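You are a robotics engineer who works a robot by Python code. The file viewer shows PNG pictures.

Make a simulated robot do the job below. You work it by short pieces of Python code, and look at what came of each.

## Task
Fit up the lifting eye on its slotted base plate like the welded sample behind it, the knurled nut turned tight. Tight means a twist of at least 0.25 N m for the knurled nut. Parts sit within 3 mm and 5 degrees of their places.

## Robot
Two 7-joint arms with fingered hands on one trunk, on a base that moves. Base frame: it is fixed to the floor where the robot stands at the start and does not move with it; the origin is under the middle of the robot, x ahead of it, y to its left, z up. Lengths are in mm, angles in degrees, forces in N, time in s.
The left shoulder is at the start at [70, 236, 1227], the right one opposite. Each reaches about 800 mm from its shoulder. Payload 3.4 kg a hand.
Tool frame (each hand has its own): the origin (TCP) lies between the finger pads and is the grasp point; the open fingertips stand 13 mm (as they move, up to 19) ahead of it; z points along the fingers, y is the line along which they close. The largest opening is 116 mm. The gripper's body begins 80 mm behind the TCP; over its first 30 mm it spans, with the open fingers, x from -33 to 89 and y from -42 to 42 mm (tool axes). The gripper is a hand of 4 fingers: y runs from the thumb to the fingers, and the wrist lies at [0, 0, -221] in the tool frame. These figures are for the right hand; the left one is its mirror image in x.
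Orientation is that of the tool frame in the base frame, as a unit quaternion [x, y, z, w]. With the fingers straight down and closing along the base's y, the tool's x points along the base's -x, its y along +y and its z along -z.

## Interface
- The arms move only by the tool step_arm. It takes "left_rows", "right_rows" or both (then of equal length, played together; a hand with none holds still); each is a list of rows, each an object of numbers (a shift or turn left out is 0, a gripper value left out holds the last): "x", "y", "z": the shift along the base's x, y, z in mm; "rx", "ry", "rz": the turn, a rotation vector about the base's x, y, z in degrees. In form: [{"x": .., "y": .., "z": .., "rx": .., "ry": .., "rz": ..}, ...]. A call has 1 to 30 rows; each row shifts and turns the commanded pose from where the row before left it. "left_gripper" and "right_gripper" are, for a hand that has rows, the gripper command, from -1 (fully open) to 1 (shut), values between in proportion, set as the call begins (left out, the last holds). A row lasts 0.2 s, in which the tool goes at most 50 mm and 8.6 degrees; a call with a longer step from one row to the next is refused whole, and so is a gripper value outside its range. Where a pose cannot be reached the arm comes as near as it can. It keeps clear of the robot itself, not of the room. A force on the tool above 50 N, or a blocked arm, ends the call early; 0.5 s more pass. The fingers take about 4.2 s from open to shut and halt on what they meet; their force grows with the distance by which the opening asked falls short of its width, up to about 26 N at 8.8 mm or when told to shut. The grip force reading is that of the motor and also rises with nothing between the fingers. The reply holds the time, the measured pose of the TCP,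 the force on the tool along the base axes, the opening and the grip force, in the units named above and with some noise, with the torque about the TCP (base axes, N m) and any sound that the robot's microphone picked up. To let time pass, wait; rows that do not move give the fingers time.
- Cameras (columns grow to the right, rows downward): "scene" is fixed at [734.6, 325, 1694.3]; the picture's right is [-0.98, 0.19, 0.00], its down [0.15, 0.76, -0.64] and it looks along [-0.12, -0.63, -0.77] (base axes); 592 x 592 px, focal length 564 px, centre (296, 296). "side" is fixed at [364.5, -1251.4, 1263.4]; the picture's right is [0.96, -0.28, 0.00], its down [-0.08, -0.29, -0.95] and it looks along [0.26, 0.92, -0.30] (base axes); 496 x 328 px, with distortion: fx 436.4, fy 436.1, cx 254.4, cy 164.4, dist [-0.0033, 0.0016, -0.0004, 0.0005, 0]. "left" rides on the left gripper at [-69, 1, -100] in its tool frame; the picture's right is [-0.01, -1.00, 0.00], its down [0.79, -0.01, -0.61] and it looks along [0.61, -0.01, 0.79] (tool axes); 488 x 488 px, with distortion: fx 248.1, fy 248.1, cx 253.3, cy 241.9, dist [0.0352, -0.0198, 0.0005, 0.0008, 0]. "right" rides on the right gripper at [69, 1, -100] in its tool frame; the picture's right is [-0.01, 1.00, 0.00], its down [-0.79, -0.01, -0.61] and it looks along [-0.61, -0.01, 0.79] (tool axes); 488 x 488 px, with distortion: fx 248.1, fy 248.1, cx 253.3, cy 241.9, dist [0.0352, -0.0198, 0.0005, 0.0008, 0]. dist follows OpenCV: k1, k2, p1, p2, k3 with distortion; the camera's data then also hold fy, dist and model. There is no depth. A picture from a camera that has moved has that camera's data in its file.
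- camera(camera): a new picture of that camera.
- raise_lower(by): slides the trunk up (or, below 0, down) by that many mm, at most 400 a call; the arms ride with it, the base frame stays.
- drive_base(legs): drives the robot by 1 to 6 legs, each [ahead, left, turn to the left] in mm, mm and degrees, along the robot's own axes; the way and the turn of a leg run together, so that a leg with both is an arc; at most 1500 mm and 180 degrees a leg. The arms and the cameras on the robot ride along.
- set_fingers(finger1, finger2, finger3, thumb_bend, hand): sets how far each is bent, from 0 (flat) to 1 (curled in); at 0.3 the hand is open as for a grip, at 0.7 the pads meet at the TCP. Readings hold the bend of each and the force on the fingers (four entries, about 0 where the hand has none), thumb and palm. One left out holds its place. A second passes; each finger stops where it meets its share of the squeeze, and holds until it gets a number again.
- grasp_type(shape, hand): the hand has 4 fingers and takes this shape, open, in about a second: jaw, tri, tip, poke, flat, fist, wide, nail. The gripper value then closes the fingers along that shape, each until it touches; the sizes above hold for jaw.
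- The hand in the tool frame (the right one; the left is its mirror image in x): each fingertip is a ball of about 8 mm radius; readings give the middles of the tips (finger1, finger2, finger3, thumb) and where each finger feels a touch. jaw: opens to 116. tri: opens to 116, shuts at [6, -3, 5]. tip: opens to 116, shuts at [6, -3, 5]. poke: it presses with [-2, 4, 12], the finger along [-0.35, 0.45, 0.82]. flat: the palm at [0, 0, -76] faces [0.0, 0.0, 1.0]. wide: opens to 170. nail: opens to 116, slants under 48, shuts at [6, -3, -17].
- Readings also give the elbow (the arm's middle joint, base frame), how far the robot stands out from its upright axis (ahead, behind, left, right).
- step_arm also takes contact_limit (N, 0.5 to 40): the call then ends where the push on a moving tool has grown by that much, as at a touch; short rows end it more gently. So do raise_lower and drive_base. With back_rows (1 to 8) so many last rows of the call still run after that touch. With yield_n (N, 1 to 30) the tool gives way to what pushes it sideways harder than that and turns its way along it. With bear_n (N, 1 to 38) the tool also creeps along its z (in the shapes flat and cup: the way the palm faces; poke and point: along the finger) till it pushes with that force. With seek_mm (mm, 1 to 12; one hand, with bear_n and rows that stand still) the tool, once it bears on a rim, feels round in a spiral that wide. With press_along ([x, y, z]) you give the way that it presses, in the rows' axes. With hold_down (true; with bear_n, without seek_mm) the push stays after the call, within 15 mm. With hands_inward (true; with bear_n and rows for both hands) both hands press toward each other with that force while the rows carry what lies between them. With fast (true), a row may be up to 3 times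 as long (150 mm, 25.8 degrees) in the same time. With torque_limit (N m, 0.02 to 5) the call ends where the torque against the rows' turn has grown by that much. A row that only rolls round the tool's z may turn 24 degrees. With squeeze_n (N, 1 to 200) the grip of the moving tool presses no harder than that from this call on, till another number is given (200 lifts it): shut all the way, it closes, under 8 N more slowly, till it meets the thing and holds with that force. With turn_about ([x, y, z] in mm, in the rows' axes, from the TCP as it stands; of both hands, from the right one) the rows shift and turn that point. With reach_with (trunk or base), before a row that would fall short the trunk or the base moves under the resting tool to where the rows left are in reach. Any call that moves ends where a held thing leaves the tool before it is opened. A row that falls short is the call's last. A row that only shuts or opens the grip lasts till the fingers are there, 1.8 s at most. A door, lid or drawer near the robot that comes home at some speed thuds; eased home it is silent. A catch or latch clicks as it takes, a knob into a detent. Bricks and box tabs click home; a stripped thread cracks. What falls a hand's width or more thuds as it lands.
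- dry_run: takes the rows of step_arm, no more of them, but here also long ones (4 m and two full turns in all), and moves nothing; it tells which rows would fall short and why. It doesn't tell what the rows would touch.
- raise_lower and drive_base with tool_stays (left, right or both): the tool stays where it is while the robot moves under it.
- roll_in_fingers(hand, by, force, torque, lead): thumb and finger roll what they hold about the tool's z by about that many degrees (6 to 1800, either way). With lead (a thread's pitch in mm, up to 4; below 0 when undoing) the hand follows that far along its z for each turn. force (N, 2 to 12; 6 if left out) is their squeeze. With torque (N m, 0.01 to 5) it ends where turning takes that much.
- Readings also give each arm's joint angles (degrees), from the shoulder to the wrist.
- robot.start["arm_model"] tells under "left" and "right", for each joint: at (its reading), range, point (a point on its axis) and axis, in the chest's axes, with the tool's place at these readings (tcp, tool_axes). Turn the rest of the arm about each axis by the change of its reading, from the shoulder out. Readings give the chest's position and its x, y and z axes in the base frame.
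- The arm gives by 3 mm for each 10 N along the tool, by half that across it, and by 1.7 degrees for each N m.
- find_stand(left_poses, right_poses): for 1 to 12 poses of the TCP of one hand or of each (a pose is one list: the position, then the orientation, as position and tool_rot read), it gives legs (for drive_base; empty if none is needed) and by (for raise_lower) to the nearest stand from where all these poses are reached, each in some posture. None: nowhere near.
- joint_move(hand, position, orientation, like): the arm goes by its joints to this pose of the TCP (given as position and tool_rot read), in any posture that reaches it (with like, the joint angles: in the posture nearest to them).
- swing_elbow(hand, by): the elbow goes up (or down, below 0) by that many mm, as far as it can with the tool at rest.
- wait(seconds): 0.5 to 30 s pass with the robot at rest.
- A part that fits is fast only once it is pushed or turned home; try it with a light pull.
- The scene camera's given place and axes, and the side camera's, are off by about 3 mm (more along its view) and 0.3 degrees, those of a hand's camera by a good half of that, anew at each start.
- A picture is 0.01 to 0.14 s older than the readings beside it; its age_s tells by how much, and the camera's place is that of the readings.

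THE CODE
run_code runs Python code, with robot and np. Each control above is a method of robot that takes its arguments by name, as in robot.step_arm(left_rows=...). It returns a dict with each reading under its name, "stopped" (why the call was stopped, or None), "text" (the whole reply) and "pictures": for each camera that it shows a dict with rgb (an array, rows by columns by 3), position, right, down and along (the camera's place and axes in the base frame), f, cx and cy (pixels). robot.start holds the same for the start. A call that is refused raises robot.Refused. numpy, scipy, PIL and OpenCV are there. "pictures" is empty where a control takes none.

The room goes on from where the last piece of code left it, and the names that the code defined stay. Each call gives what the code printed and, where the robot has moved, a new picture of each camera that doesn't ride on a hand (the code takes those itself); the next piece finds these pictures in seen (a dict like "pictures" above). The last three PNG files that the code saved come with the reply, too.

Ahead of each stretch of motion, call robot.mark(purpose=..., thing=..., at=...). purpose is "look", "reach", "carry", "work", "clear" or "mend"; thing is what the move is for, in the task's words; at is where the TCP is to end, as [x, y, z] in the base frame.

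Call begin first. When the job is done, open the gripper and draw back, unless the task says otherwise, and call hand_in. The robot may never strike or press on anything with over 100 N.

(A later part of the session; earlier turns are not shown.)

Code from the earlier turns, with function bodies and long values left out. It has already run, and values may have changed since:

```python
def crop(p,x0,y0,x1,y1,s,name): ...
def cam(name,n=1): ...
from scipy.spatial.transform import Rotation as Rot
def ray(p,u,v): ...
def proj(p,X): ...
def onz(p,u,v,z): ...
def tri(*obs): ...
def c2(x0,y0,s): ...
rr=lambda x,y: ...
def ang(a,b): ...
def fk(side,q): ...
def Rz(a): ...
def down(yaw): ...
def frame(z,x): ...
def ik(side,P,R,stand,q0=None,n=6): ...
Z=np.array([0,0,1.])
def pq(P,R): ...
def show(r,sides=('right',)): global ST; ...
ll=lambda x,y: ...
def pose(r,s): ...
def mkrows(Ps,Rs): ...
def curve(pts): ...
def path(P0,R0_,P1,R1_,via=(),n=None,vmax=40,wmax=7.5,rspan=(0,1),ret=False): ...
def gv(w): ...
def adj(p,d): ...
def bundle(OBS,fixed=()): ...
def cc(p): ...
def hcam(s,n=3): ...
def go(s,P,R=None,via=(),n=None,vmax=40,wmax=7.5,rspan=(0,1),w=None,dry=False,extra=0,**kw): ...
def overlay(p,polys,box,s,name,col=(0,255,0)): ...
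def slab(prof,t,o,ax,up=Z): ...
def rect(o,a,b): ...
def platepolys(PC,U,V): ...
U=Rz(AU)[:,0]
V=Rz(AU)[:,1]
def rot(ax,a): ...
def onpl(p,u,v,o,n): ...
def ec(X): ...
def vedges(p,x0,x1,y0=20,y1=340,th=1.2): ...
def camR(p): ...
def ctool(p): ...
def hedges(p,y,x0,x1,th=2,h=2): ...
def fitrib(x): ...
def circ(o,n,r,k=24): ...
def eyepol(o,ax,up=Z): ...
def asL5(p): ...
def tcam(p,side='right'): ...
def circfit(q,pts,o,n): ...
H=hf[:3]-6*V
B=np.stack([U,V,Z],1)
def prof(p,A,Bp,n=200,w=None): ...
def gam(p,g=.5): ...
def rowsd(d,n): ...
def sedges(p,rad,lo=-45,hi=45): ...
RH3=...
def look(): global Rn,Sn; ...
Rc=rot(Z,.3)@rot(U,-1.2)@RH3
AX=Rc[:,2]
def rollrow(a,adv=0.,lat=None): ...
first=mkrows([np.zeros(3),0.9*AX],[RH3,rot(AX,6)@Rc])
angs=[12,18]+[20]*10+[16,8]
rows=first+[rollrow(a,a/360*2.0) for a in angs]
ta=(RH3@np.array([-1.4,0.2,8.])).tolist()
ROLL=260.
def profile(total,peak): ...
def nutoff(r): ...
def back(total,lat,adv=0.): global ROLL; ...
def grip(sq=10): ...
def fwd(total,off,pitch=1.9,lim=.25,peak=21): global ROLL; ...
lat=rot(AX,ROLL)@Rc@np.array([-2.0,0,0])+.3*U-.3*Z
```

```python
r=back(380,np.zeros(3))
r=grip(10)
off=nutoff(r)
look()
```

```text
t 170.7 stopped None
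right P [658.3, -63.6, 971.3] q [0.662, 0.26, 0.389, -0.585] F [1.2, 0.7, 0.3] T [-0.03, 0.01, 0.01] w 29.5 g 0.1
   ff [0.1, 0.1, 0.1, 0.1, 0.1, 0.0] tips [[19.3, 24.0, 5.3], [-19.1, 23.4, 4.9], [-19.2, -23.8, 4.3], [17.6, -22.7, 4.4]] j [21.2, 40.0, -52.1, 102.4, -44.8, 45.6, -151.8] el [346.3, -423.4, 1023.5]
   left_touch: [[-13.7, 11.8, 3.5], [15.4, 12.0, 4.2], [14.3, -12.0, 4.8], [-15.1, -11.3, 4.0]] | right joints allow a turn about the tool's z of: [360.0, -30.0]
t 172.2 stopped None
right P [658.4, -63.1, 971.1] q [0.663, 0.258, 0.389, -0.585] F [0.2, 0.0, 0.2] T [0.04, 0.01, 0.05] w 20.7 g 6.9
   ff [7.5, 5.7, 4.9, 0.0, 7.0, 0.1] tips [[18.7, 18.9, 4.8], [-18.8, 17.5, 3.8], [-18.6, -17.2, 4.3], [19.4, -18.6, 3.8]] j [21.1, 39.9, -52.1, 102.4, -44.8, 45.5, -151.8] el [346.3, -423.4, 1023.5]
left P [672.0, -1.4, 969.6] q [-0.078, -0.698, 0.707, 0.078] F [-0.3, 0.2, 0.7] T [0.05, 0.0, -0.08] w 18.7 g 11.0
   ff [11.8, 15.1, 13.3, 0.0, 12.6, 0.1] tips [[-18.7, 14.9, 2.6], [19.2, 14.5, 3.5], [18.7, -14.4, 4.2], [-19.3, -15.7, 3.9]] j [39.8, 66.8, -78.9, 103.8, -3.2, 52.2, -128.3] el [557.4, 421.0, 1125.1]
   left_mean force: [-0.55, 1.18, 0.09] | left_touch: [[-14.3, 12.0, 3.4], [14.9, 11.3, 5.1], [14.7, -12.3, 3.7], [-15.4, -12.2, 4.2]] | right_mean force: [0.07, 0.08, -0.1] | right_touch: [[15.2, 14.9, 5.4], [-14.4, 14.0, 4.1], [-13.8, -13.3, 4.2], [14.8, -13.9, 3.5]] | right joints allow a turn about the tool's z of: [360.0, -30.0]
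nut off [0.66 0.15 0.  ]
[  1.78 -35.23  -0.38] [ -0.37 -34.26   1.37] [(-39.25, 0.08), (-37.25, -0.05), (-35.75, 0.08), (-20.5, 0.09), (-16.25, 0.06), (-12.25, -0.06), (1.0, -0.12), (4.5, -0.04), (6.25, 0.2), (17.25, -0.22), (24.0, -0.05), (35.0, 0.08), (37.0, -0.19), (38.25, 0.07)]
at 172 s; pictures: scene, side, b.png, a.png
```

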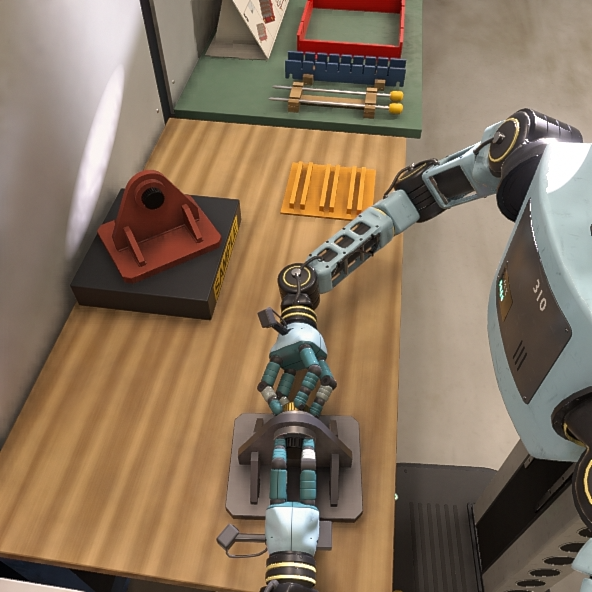

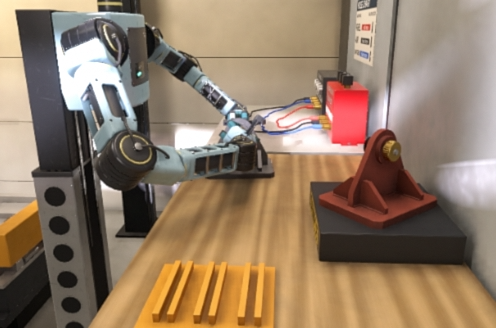

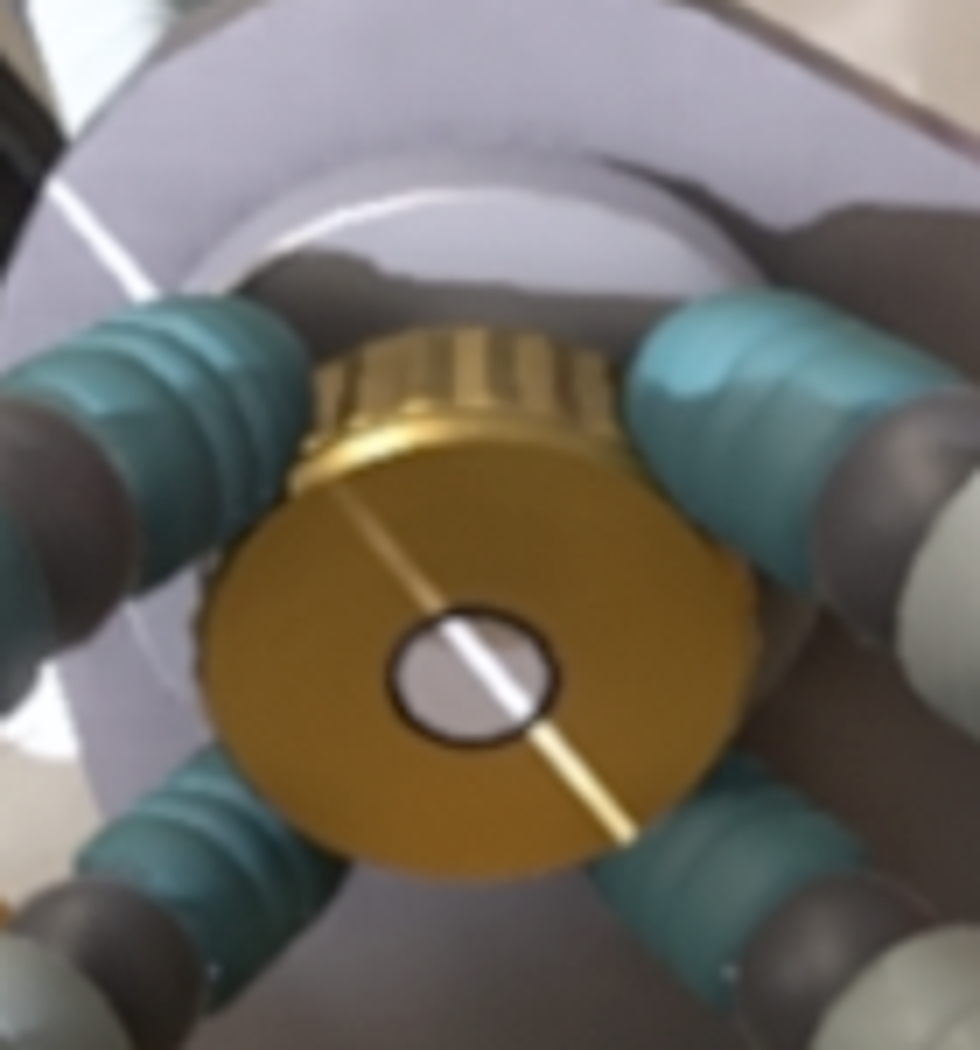

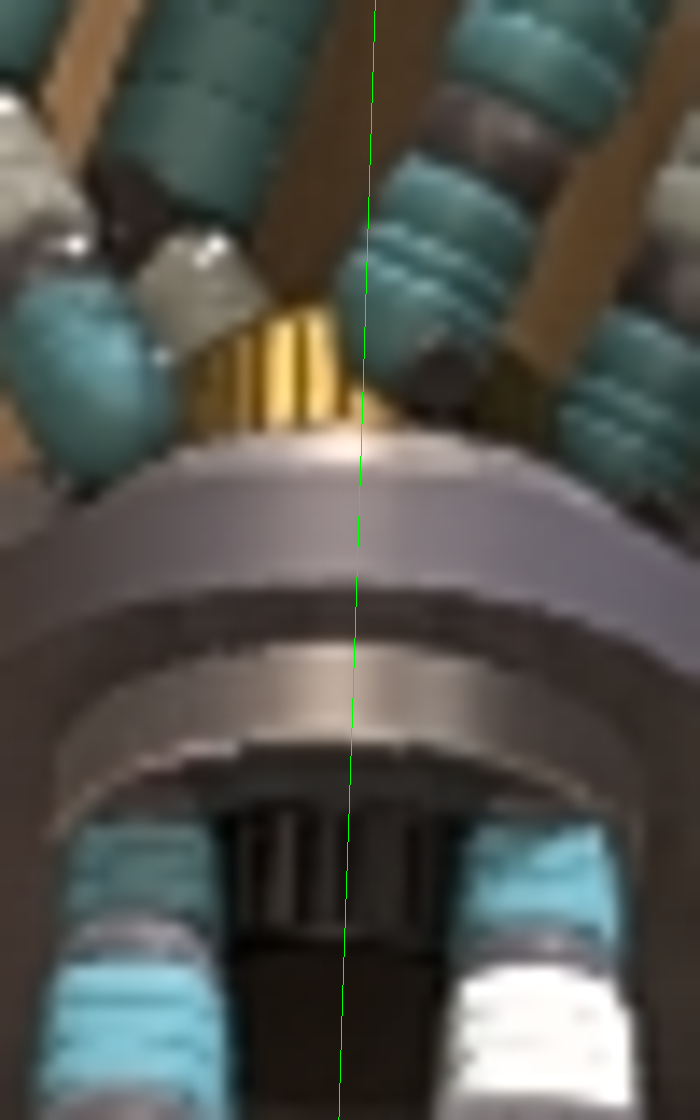

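```python
robot.mark(purpose="work",thing="knurled nut",at=[658.5,-61.3,971])
r=fwd(380,np.array([0.5,0.15,0]))
look()
```

```text
t 176.9 stopped None
right P [657.9, -62.1, 970.8] q [0.698, 0.138, 0.281, -0.644] F [2.6, 0.3, 0.7] T [0.02, -0.05, -0.04] w 19.2 g 10.3
   ff [12.2, 8.5, 10.1, 0.1, 10.7, 0.1] tips [[19.1, 17.8, 3.7], [-18.7, 16.4, 4.2], [-19.1, -16.1, 4.5], [19.0, -16.5, 4.0]] j [85.9, 36.9, -133.7, 102.7, 47.1, 46.0, 163.4] el [479.9, -448.3, 1190.1]
left P [672.0, -1.5, 969.5] q [-0.077, -0.698, 0.707, 0.079] F [-0.6, 0.5, -1.1] T [0.05, 0.03, -0.07] w 18.7 g 11.0
   ff [11.5, 15.1, 13.1, 0.0, 12.6, 0.0] tips [[-18.7, 14.9, 2.6], [19.2, 14.5, 3.5], [18.7, -14.4, 4.2], [-19.3, -15.7, 3.9]] j [39.8, 66.8, -79.0, 103.9, -3.2, 52.2, -128.3] el [557.4, 421.0, 1125.1]
   left_touch: [[-13.8, 11.6, 3.6], [14.8, 11.3, 5.8], [14.4, -11.7, 4.7], [-15.2, -12.9, 3.6]] | right_touch: [[15.9, 14.2, 3.0], [-14.1, 12.7, 3.9], [-14.1, -12.6, 4.1], [15.2, -13.1, 4.4]] | right joints allow a turn about the tool's z of: [10.0, -360.0]
ROLL 325.0 F [2.47 0.87 0.7 ] T [ 0.03 -0.04 -0.04] left F [-0.7   0.36 -1.1 ] T [ 0.04  0.04 -0.07]
[  0.76 -32.93  -0.83] [ -1.08 -33.4    1.07] [(-44.5, -0.04), (-41.25, 0.09), (-38.5, -0.05), (-33.75, 0.04), (-31.0, -0.05), (-28.75, 0.05), (-26.25, -0.06), (-23.0, -0.08), (-17.5, 0.15), (-12.25, -0.07), (0.75, -0.09), (6.25, 0.2), (17.25, -0.24), (19.25, 0.04), (24.25, -0.04), (33.5, -0.04), (35.0, 0.08), (37.0, -0.19), (38.25, 0.07)]
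at 177 s; pictures: scene, side, b.png, a.png
```

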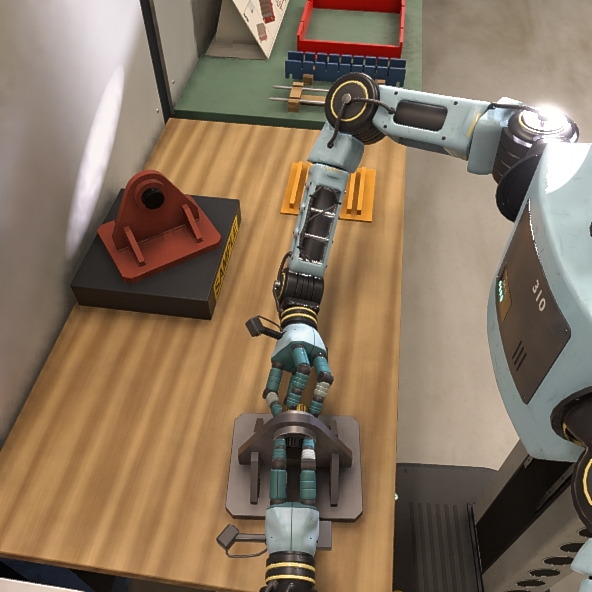

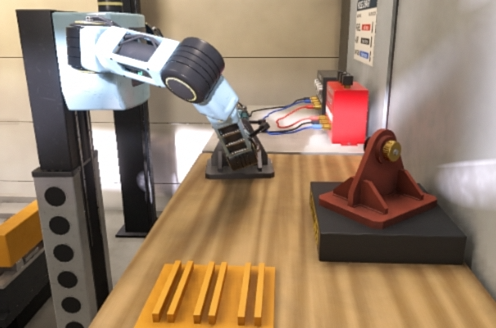

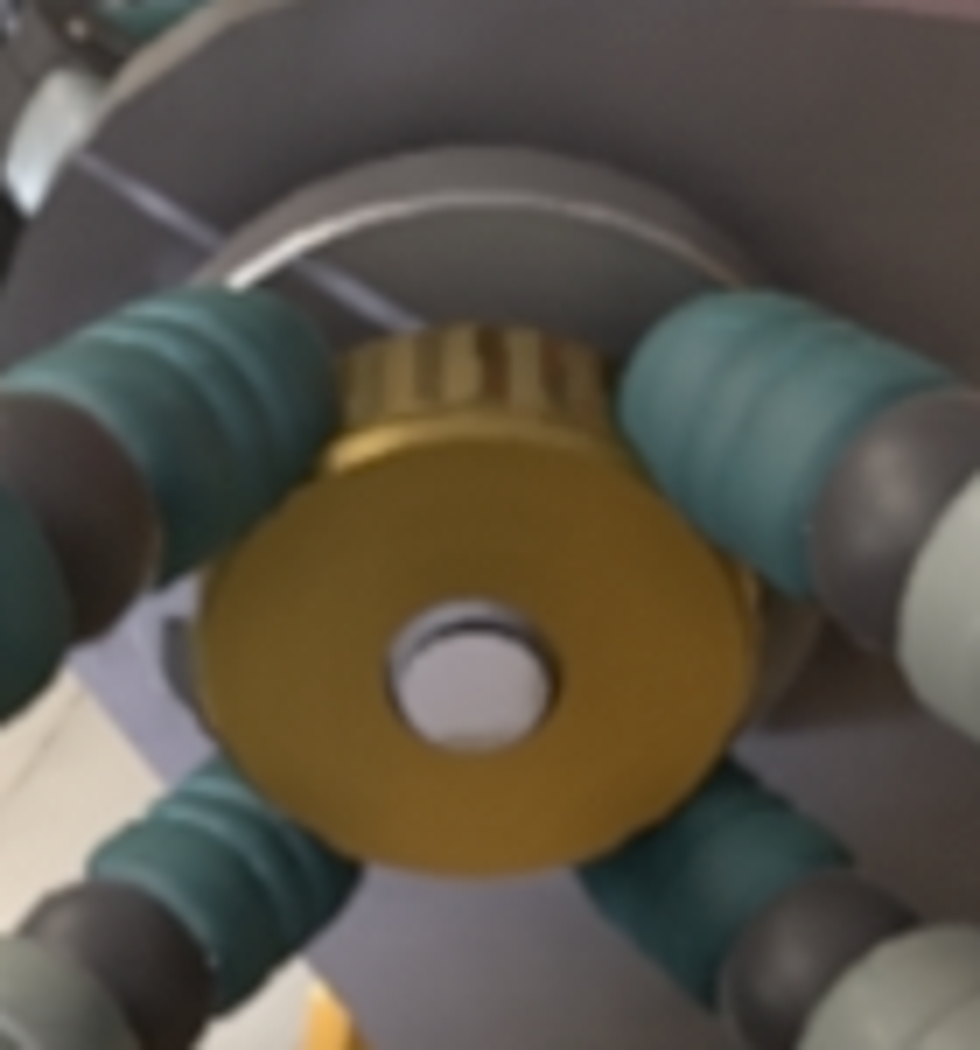

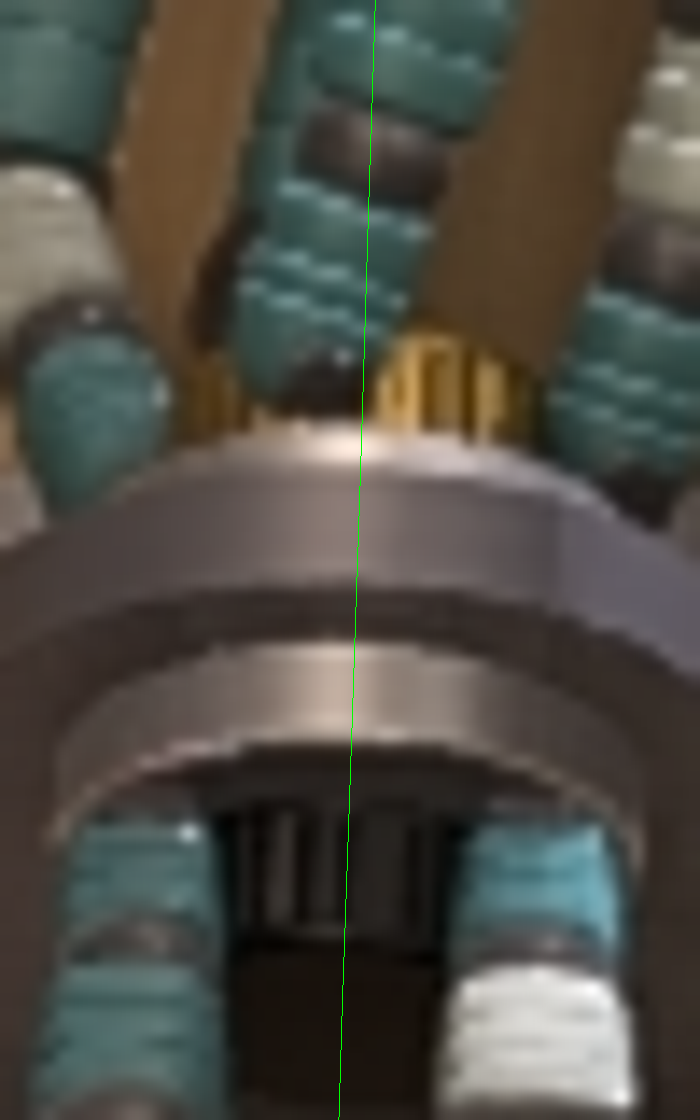

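```python
r=back(380,0.3*U)
r=grip(12)
off=nutoff(r)
look()
Ln=hcam('left');crop(gam(Ln,.6),180,130,330,290,6,'c.png')
```

```text
t 182.0 stopped None
right P [655.6, -60.6, 969.8] q [0.663, 0.26, 0.388, -0.585] F [0.6, 0.3, 0.9] T [0.0, -0.01, 0.02] w 30.7 g 0.1
   ff [0.0, 0.0, 0.0, 0.0, 0.1, 0.0] tips [[18.6, 22.7, 5.2], [-19.0, 22.4, 4.6], [-19.4, -22.7, 4.3], [17.8, -23.2, 3.7]] j [21.3, 39.8, -52.6, 102.6, -45.0, 45.1, -151.8] el [349.9, -424.4, 1022.6]
   left_touch: [[-13.7, 13.2, 3.8], [15.1, 12.1, 4.4], [14.0, -12.4, 3.7], [-14.6, -11.8, 4.3]] | right joints allow a turn about the tool's z of: [360.0, -30.0]
t 183.9 stopped None
right P [655.8, -60.2, 969.7] q [0.663, 0.259, 0.387, -0.586] F [0.7, 1.4, -0.1] T [-0.01, -0.02, -0.02] w 20.8 g 8.6
   ff [7.7, 6.5, 7.7, 0.0, 5.0, 0.1] tips [[19.0, 19.9, 3.4], [-19.3, 16.2, 4.3], [-18.8, -12.7, 3.6], [19.9, -16.9, 4.2]] j [21.4, 39.8, -52.7, 102.6, -45.0, 45.0, -151.6] el [349.9, -424.4, 1022.6]
left P [671.9, -1.6, 969.6] q [-0.077, -0.698, 0.707, 0.077] F [-0.9, 0.7, 0.9] T [0.01, -0.03, -0.04] w 18.9 g 11.0
   ff [12.2, 14.0, 13.3, 0.0, 12.3, 0.1] tips [[-18.7, 14.9, 2.6], [19.2, 14.5, 3.5], [18.7, -14.4, 4.2], [-19.3, -15.7, 3.9]] j [39.8, 66.7, -78.9, 103.8, -3.1, 52.2, -128.4] el [557.4, 421.0, 1125.1]
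   left_mean force: [-0.66, 0.99, -0.03] | left_touch: [[-14.0, 12.4, 3.0], [15.1, 12.2, 5.0], [13.3, -12.7, 4.6], [-15.5, -11.5, 3.9]] | right_mean force: [0.43, -0.12, -0.28] | right_touch: [[15.2, 15.9, 4.3], [-13.4, 11.6, 3.5], [-15.2, -9.1, 4.3], [14.8, -13.4, 4.2]] | right joints allow a turn about the tool's z of: [360.0, -30.0]
nut off [1.71 1.62 0.  ]
[ -0.13 -32.4    0.77] [ -3.54 -32.01  -0.03] [(-33.0, 0.08), (-30.5, -0.05), (-28.0, 0.04), (-26.0, -0.06), (-21.75, 0.06), (-17.0, 0.07), (-12.25, -0.06), (0.75, -0.11), (6.25, 0.19), (17.25, -0.23), (19.5, 0.04), (24.25, -0.05), (34.75, 0.07), (37.0, -0.18), (38.25, 0.08)]
at 184 s; pictures: scene, side, b.png, a.png, c.png
```

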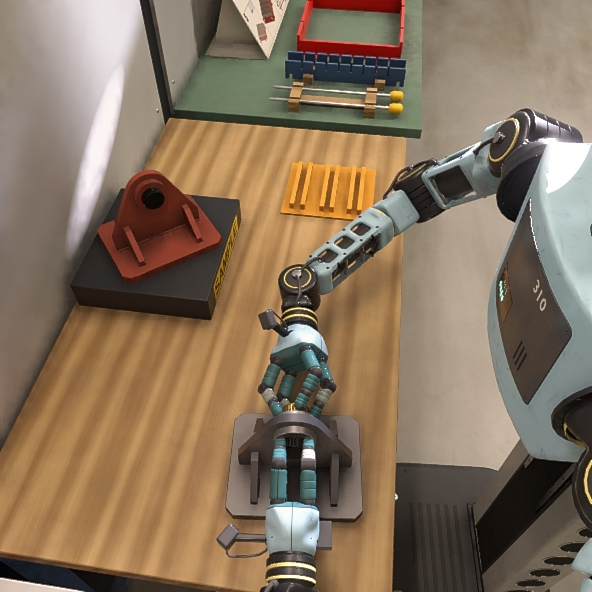

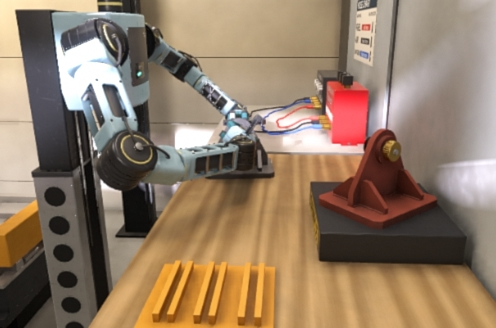

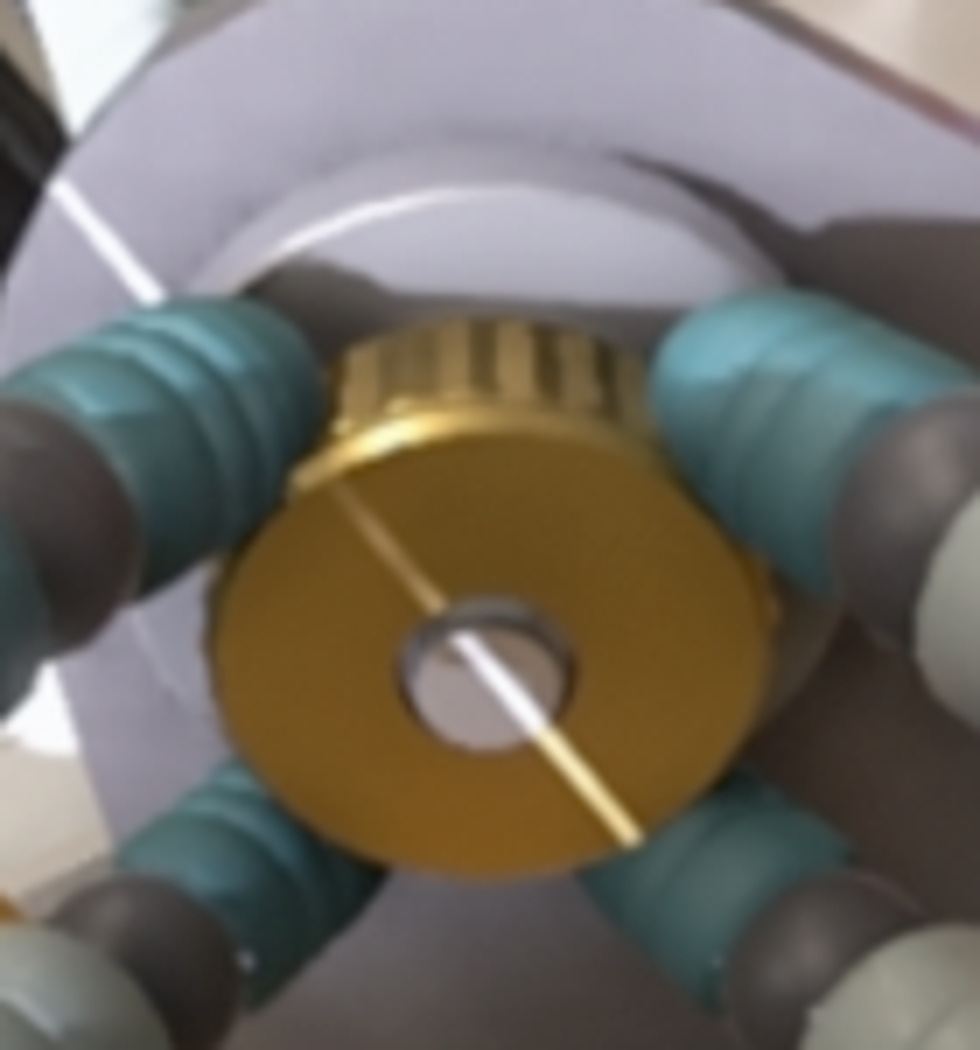

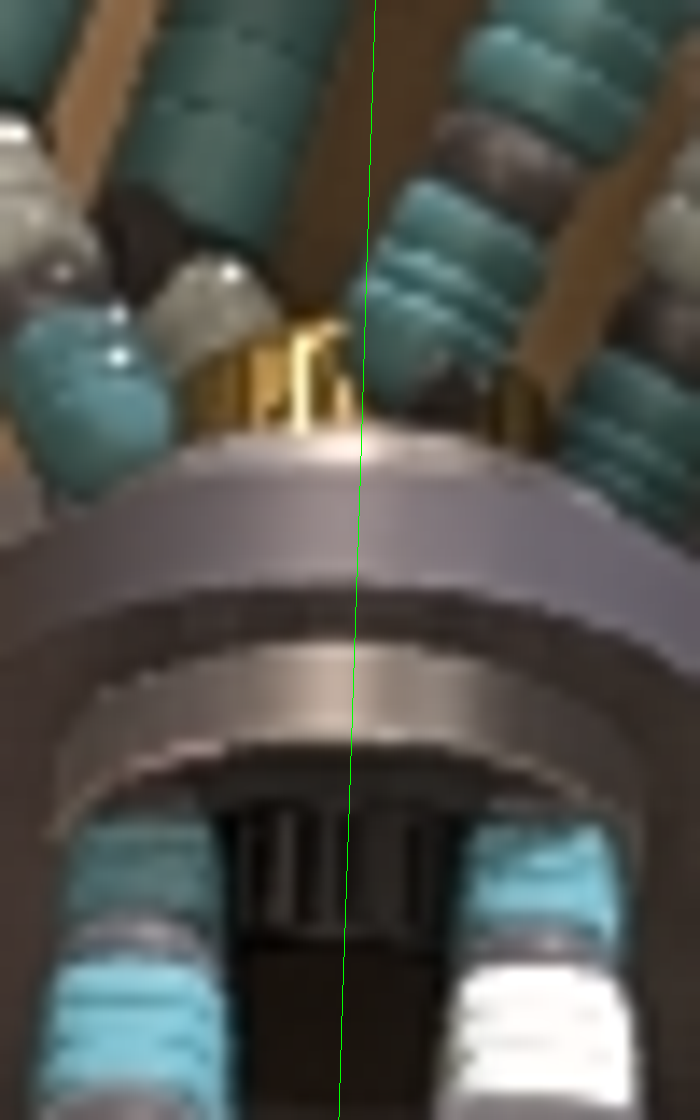

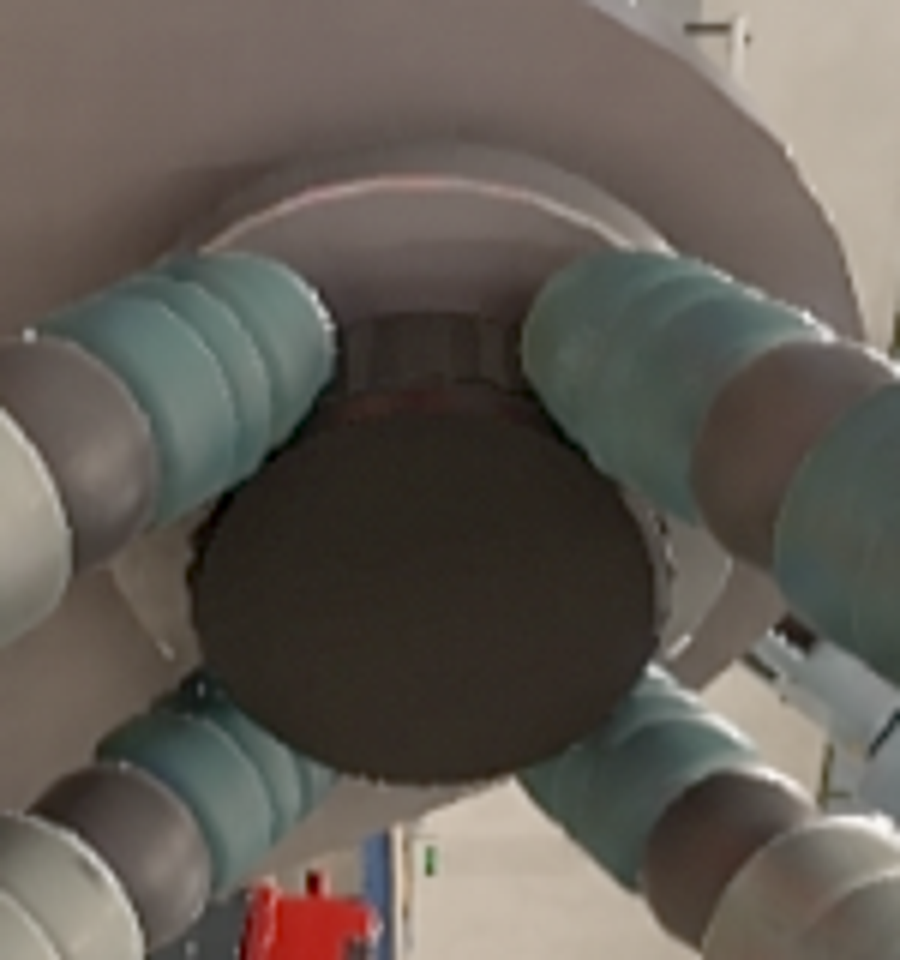

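```python
robot.mark(purpose="work",thing="knurled nut",at=[658.5,-60,970])
r=fwd(380,np.array([1.2,1.1,0]),pitch=1.0,lim=.22,peak=15)
look()
Ln2=hcam('left');crop(gam(Ln2,.6),180,130,330,290,6,'c.png')
```

```text
t 190.0 stopped None
right P [658.5, -59.7, 969.3] q [0.698, 0.139, 0.279, -0.645] F [1.7, 6.1, -0.7] T [0.02, -0.04, -0.02] w 21.1 g 12.0
   ff [12.2, 9.5, 12.5, 0.0, 9.5, 0.0] tips [[17.9, 18.4, 3.9], [-19.3, 16.2, 4.3], [-18.8, -12.7, 3.6], [19.9, -16.9, 4.2]] j [85.8, 36.4, -133.9, 102.3, 47.2, 46.3, 163.6] el [471.3, -444.9, 1189.7]
left P [671.8, -2.3, 969.4] q [-0.077, -0.698, 0.707, 0.077] F [-1.4, -2.5, 2.2] T [0.12, 0.02, -0.09] w 18.5 g 11.0
   ff [11.4, 18.2, 13.3, 0.1, 13.8, 0.0] tips [[-18.8, 14.2, 4.2], [18.9, 14.7, 3.6], [19.1, -15.9, 3.7], [-19.5, -16.4, 4.4]] j [39.7, 66.6, -79.0, 103.7, -3.2, 52.0, -128.4] el [557.4, 421.0, 1125.1]
   left_touch: [[-14.0, 11.7, 4.3], [15.6, 12.7, 6.5], [13.4, -12.7, 4.2], [-14.4, -13.2, 3.8]] | right_touch: [[15.1, 14.3, 3.4], [-15.1, 11.9, 3.5], [-15.0, -10.0, 3.8], [14.6, -13.6, 3.7]] | right joints allow a turn about the tool's z of: [10.0, -360.0]
ROLL 325.0 F [ 0.31  6.32 -0.7 ] T [ 0.03 -0.03 -0.02] left F [-0.81 -2.75  2.2 ] T [ 0.11  0.05 -0.09]
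[  0.44 -30.36  -1.96] [ -1.02 -30.92  -0.43] [(-43.0, -0.04), (-40.75, 0.12), (-38.25, -0.04), (-33.0, 0.07), (-30.5, -0.07), (-28.25, 0.09), (-26.0, -0.07), (-22.25, -0.05), (-17.5, 0.2), (-12.5, -0.1), (-0.25, -0.14), (3.25, -0.04), (5.0, 0.16), (16.0, -0.23), (18.5, 0.05), (21.25, -0.04), (33.5, 0.1), (35.5, -0.25), (36.75, 0.12)]
at 190 s; pictures: scene, side, b.png, a.png, c.png
```

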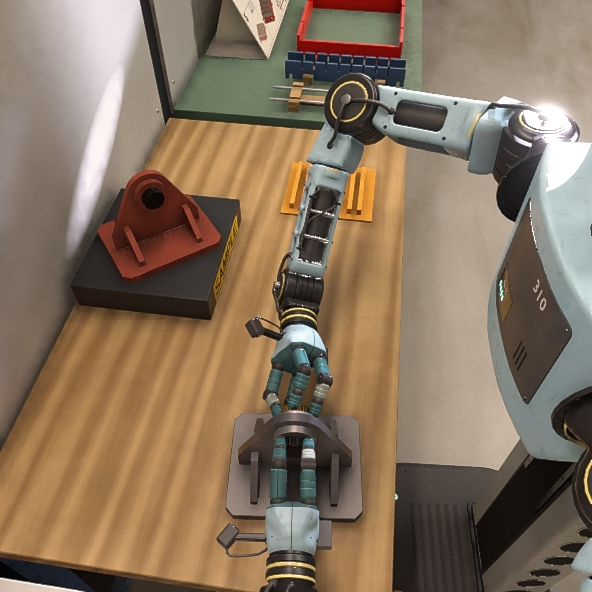

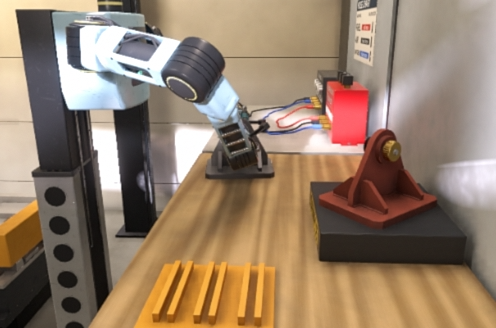

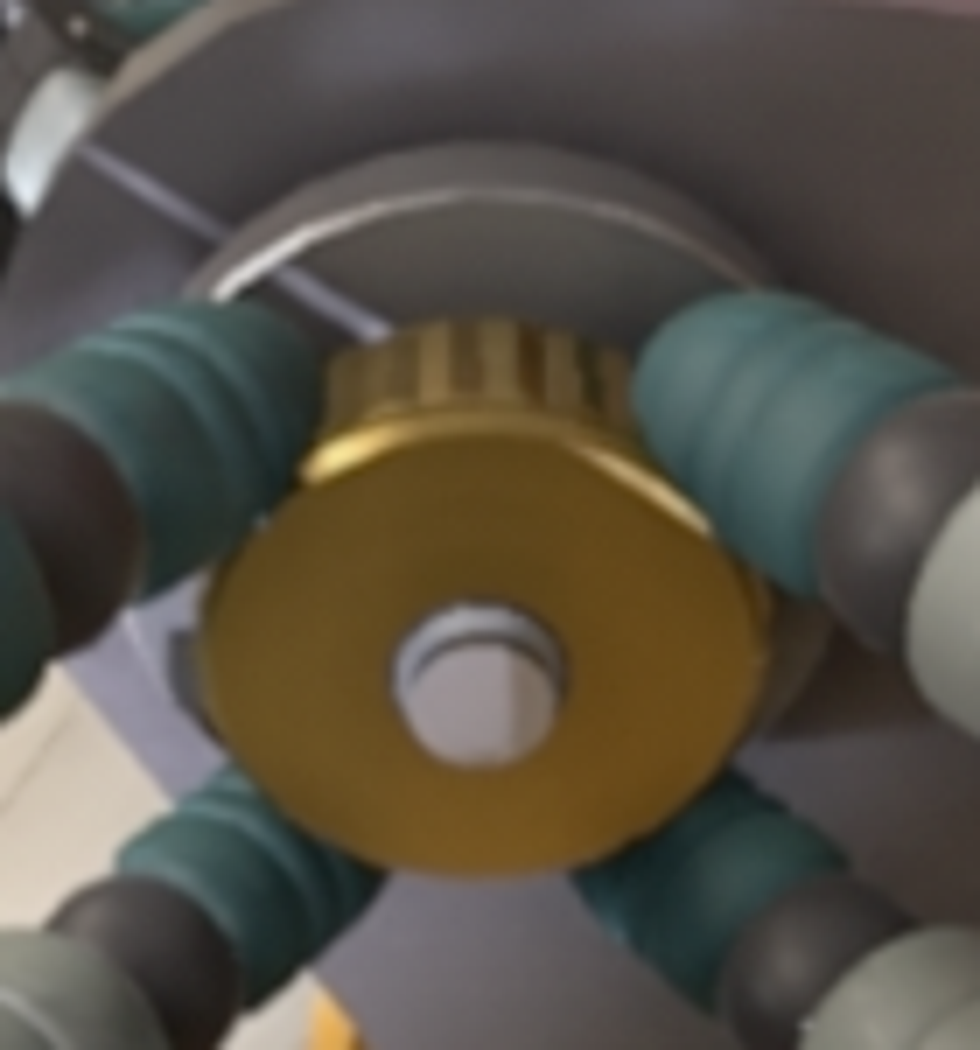

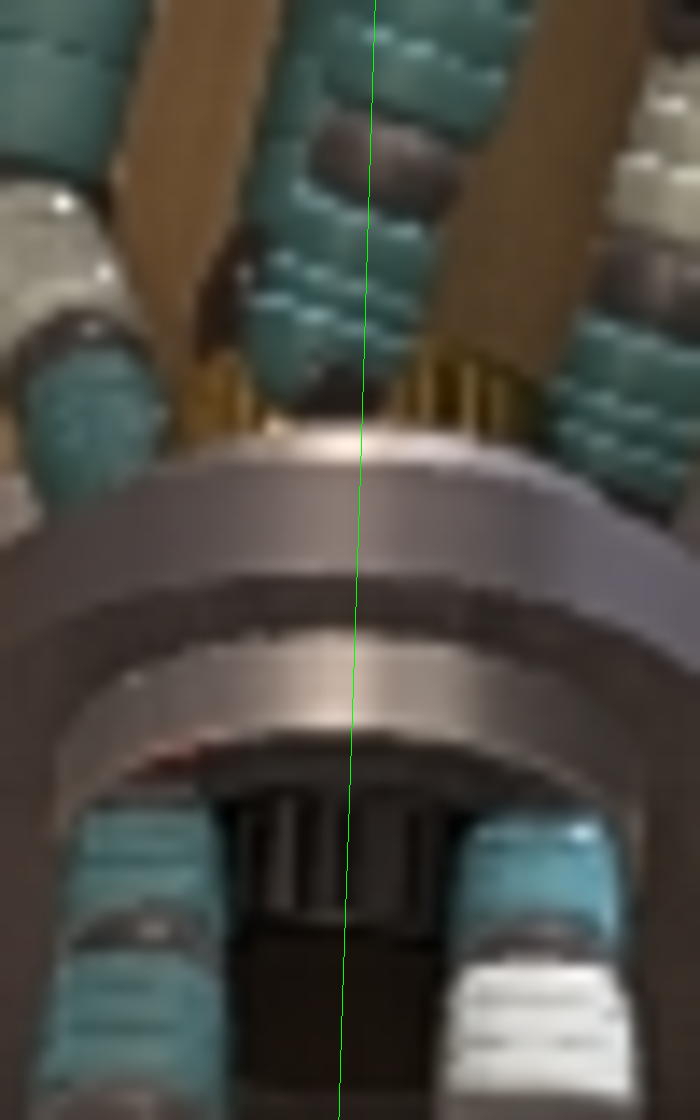

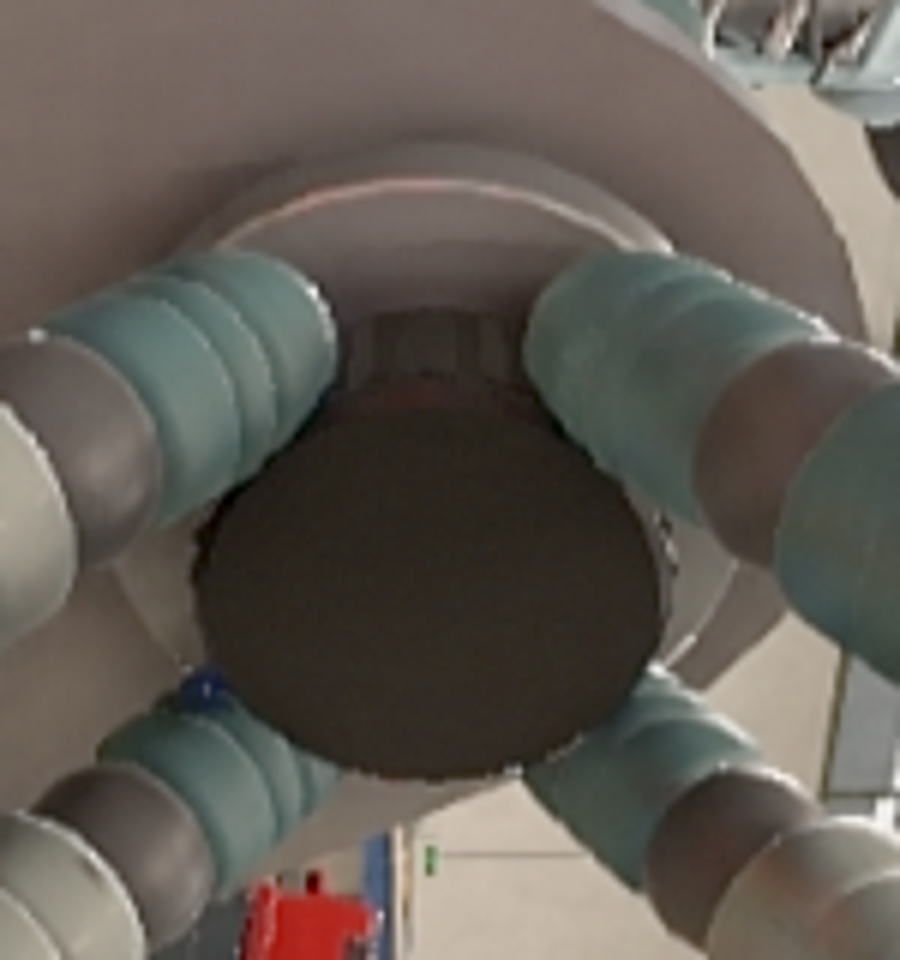

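```python
an=profile(-360,23.5)
n=len(an)
rr=[dict(x=0)]+[rollrow(a,0,(0.4*Z)/n) for a in an]
d=2.0*V/(n-4)
lr=[dict(x=0)]*5+[dict(x=float(d[0]),y=float(d[1]),z=0.)]*(n-4)
r=robot.step_arm(right_rows=rr,left_rows=lr,right_gripper=gv(30),left_gripper=gv(25));ROLL-=360
show(r,('right','left'))
look()
Ln3=hcam('left');crop(gam(Ln3,.6),180,130,330,290,6,'c.png')
```

```text
t 196.1 stopped None
right P [656.9, -61.2, 970.9] q [0.698, 0.138, 0.281, -0.644] F [0.0, -0.3, 0.3] T [-0.02, 0.01, -0.01] w 29.2 g 0.0
   ff [0.2, 0.0, 0.0, 0.0, 0.0, 0.0] tips [[18.9, 22.6, 4.8], [-19.6, 23.1, 3.9], [-18.6, -22.7, 5.2], [20.2, -22.6, 4.4]] j [23.4, 41.1, -55.5, 102.5, -41.6, 43.9, -133.9] el [348.2, -431.7, 1030.3]
left P [672.2, 0.7, 969.4] q [-0.077, -0.698, 0.708, 0.077] F [0.6, -0.5, -1.9] T [-0.01, -0.01, -0.04] w 24.2 g 0.2
   ff [1.4, 0.6, 0.1, 0.0, 0.4, 0.1] tips [[-19.2, 18.6, 4.4], [18.5, 16.4, 4.1], [19.6, -19.0, 4.3], [-18.9, -18.2, 3.9]] j [39.4, 67.0, -78.8, 103.6, -3.0, 52.5, -128.8] el [558.1, 421.8, 1126.6]
   left_touch: [[-12.4, 13.0, 4.2], [14.4, 11.8, 4.1], -, [-14.4, -13.1, 3.8]] | left joints allow a turn about the tool's z of: [80.0, -330.0] | right joints allow a turn about the tool's z of: [360.0, -50.0]
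[  0.12 -33.03   1.82] [ -2.25 -32.74   1.17] [(-43.5, -0.04), (-38.0, 0.05), (-35.75, -0.06), (-33.75, 0.04), (-31.25, -0.04), (-27.5, -0.07), (-19.0, 0.05), (-16.0, 0.18), (-12.5, -0.05), (1.0, -0.12), (6.25, 0.2), (17.25, -0.23), (19.25, 0.05), (21.25, -0.07), (22.75, 0.04), (34.75, 0.04), (36.75, -0.13), (38.25, 0.07)]
at 196 s; pictures: scene, side, b.png, a.png, c.png
```

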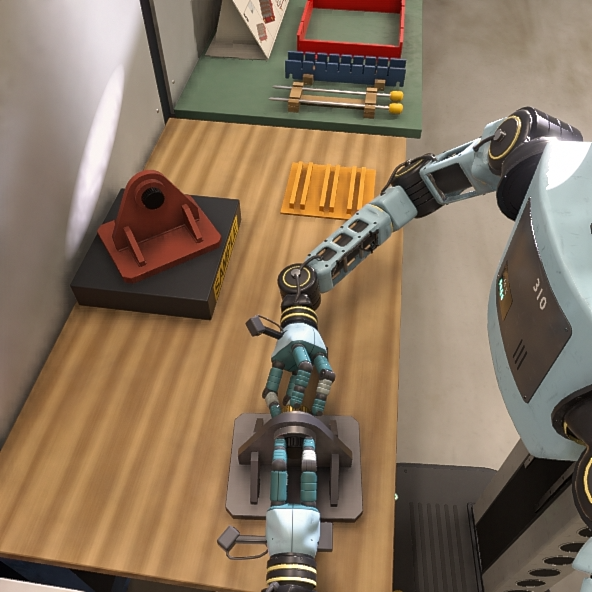

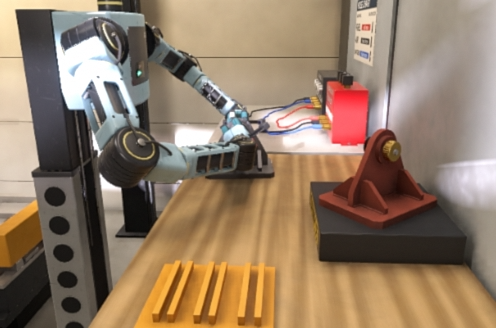

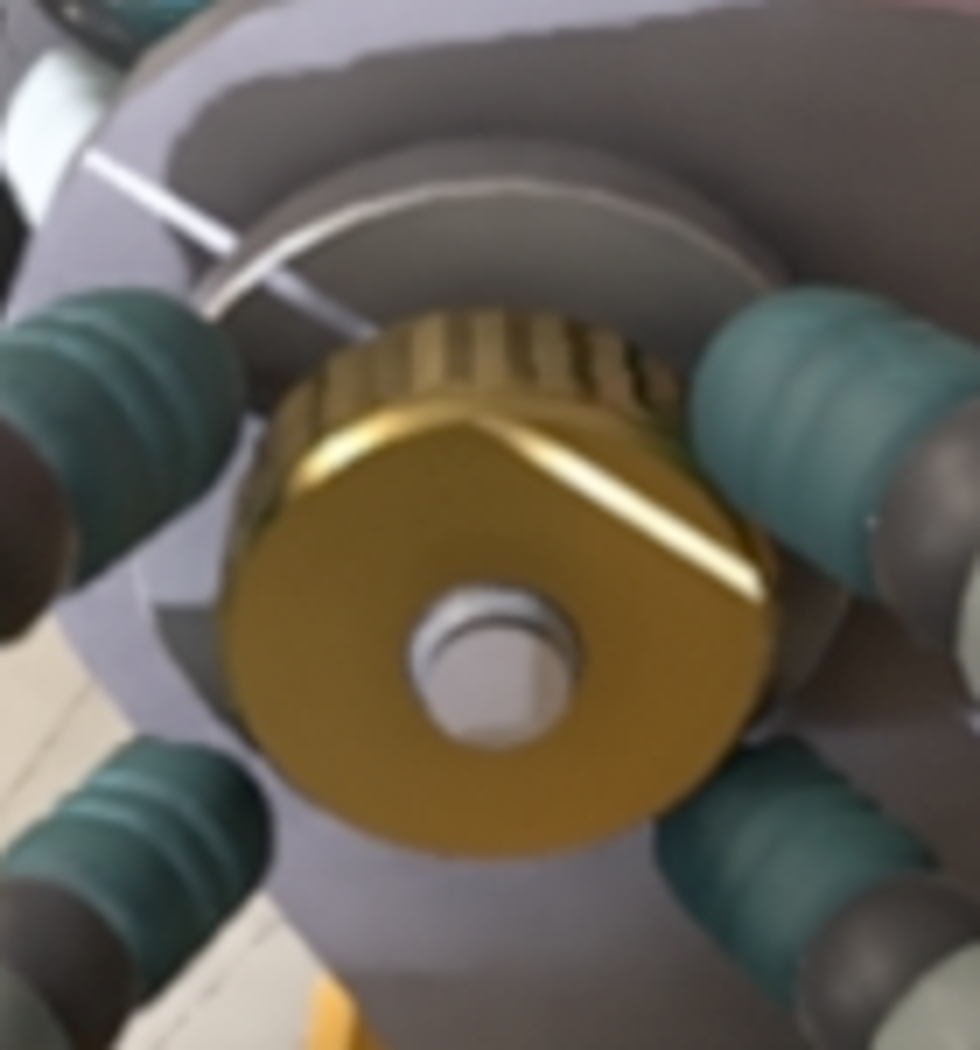

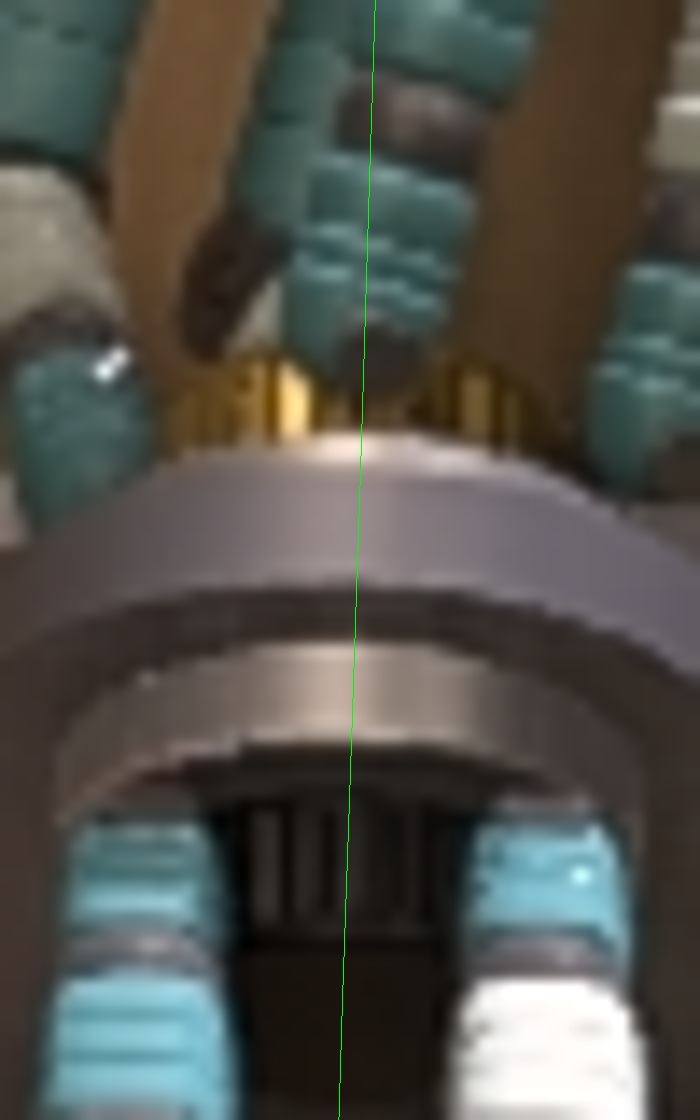

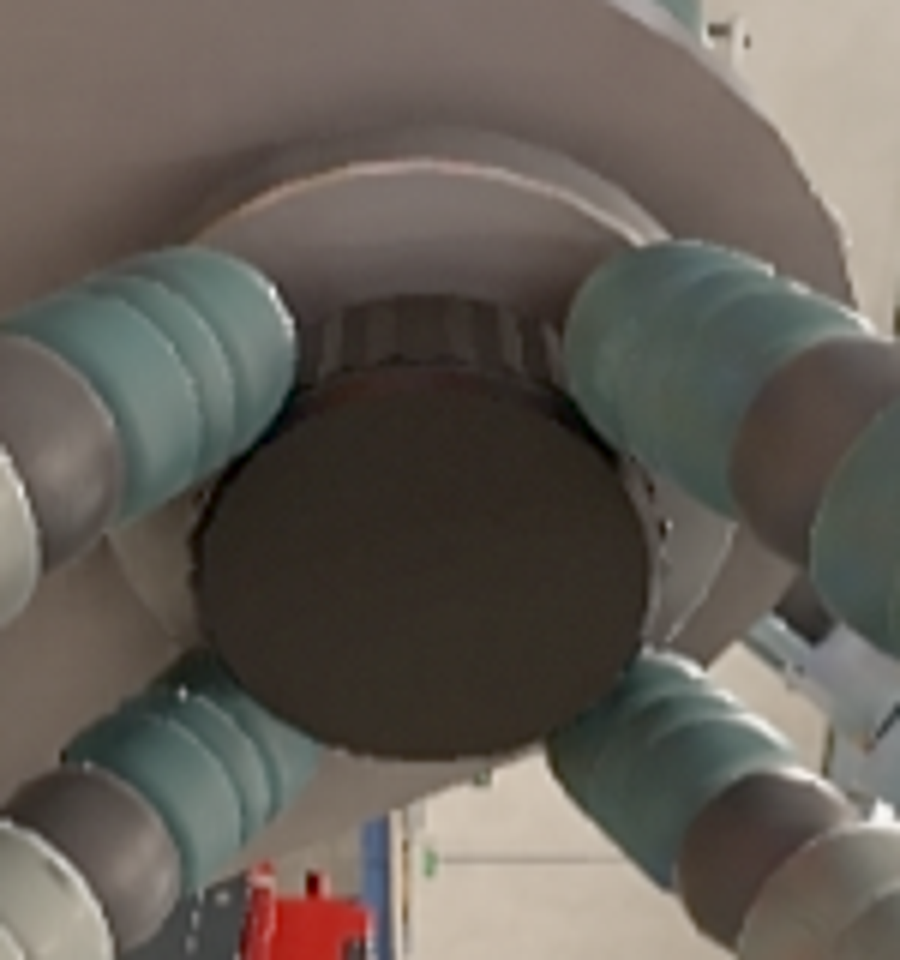

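```python
Rnow=rot(AX,ROLL)@Rc
d=Rnow@np.array([0.9,1.4,0.6]);print(d@B)
r=robot.step_arm(right_rows=[dict(x=float(d[0]),y=float(d[1]),z=float(d[2]))]+[dict(x=0)]*4,left_rows=[dict(x=0)]*5,right_gripper=1,left_gripper=1,squeeze_n=13)
show(r,('right','left'));print(nutoff(r))
look()
```

```text
[ 1.54  0.6  -0.64]
t 197.6 stopped None
right P [657.6, -61.6, 971.9] q [0.697, 0.138, 0.28, -0.646] F [-1.0, 0.9, 0.5] T [0.03, 0.01, -0.01] w 17.3 g 8.9
   ff [7.7, 7.5, 8.3, 0.1, 7.6, 0.0] tips [[18.8, 18.4, 4.3], [-18.6, 17.4, 4.5], [-18.9, -15.6, 5.0], [19.2, -15.2, 3.7]] j [23.6, 40.7, -55.5, 102.0, -41.5, 44.0, -133.8] el [351.8, -428.2, 1030.0]
left P [673.0, 0.0, 971.3] q [-0.077, -0.698, 0.708, 0.077] F [-1.7, -1.8, -0.6] T [0.02, 0.01, 0.06] w 20.0 g 13.1
   ff [13.3, 10.4, 9.9, 0.0, 9.7, 0.1] tips [[-18.6, 16.1, 4.1], [18.6, 13.5, 2.8], [18.7, -13.7, 3.5], [-19.1, -16.5, 3.7]] j [39.4, 66.9, -78.8, 103.7, -3.0, 52.4, -128.8] el [558.1, 421.8, 1126.6]
   left_mean force: [-0.85, -0.94, -0.32] | left_touch: [[-15.0, 12.4, 4.9], [14.1, 10.9, 2.5], [15.2, -10.2, 3.5], [-14.1, -13.1, 3.9]] | right_mean force: [-0.49, 0.22, 0.38] | right_touch: [[15.1, 15.1, 3.7], [-14.2, 13.7, 4.2], [-14.1, -11.0, 5.2], [15.6, -11.7, 4.4]] | left joints allow a turn about the tool's z of: [80.0, -330.0] | right joints allow a turn about the tool's z of: [360.0, -50.0]
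[0.13 1.25 0.  ]
[ -0.   -33.54   0.5 ] [ -1.48 -32.97   2.17] [(-41.5, 0.07), (-37.25, -0.04), (-32.0, 0.04), (-29.5, -0.06), (-28.0, 0.06), (-25.25, -0.04), (-20.5, 0.04), (-16.25, 0.17), (-12.5, -0.06), (1.0, -0.14), (6.25, 0.21), (17.25, -0.21), (19.0, 0.05), (21.25, -0.09), (35.0, 0.05), (36.75, -0.15), (38.25, 0.08)]
at 198 s; pictures: scene, side, b.png, a.png
```

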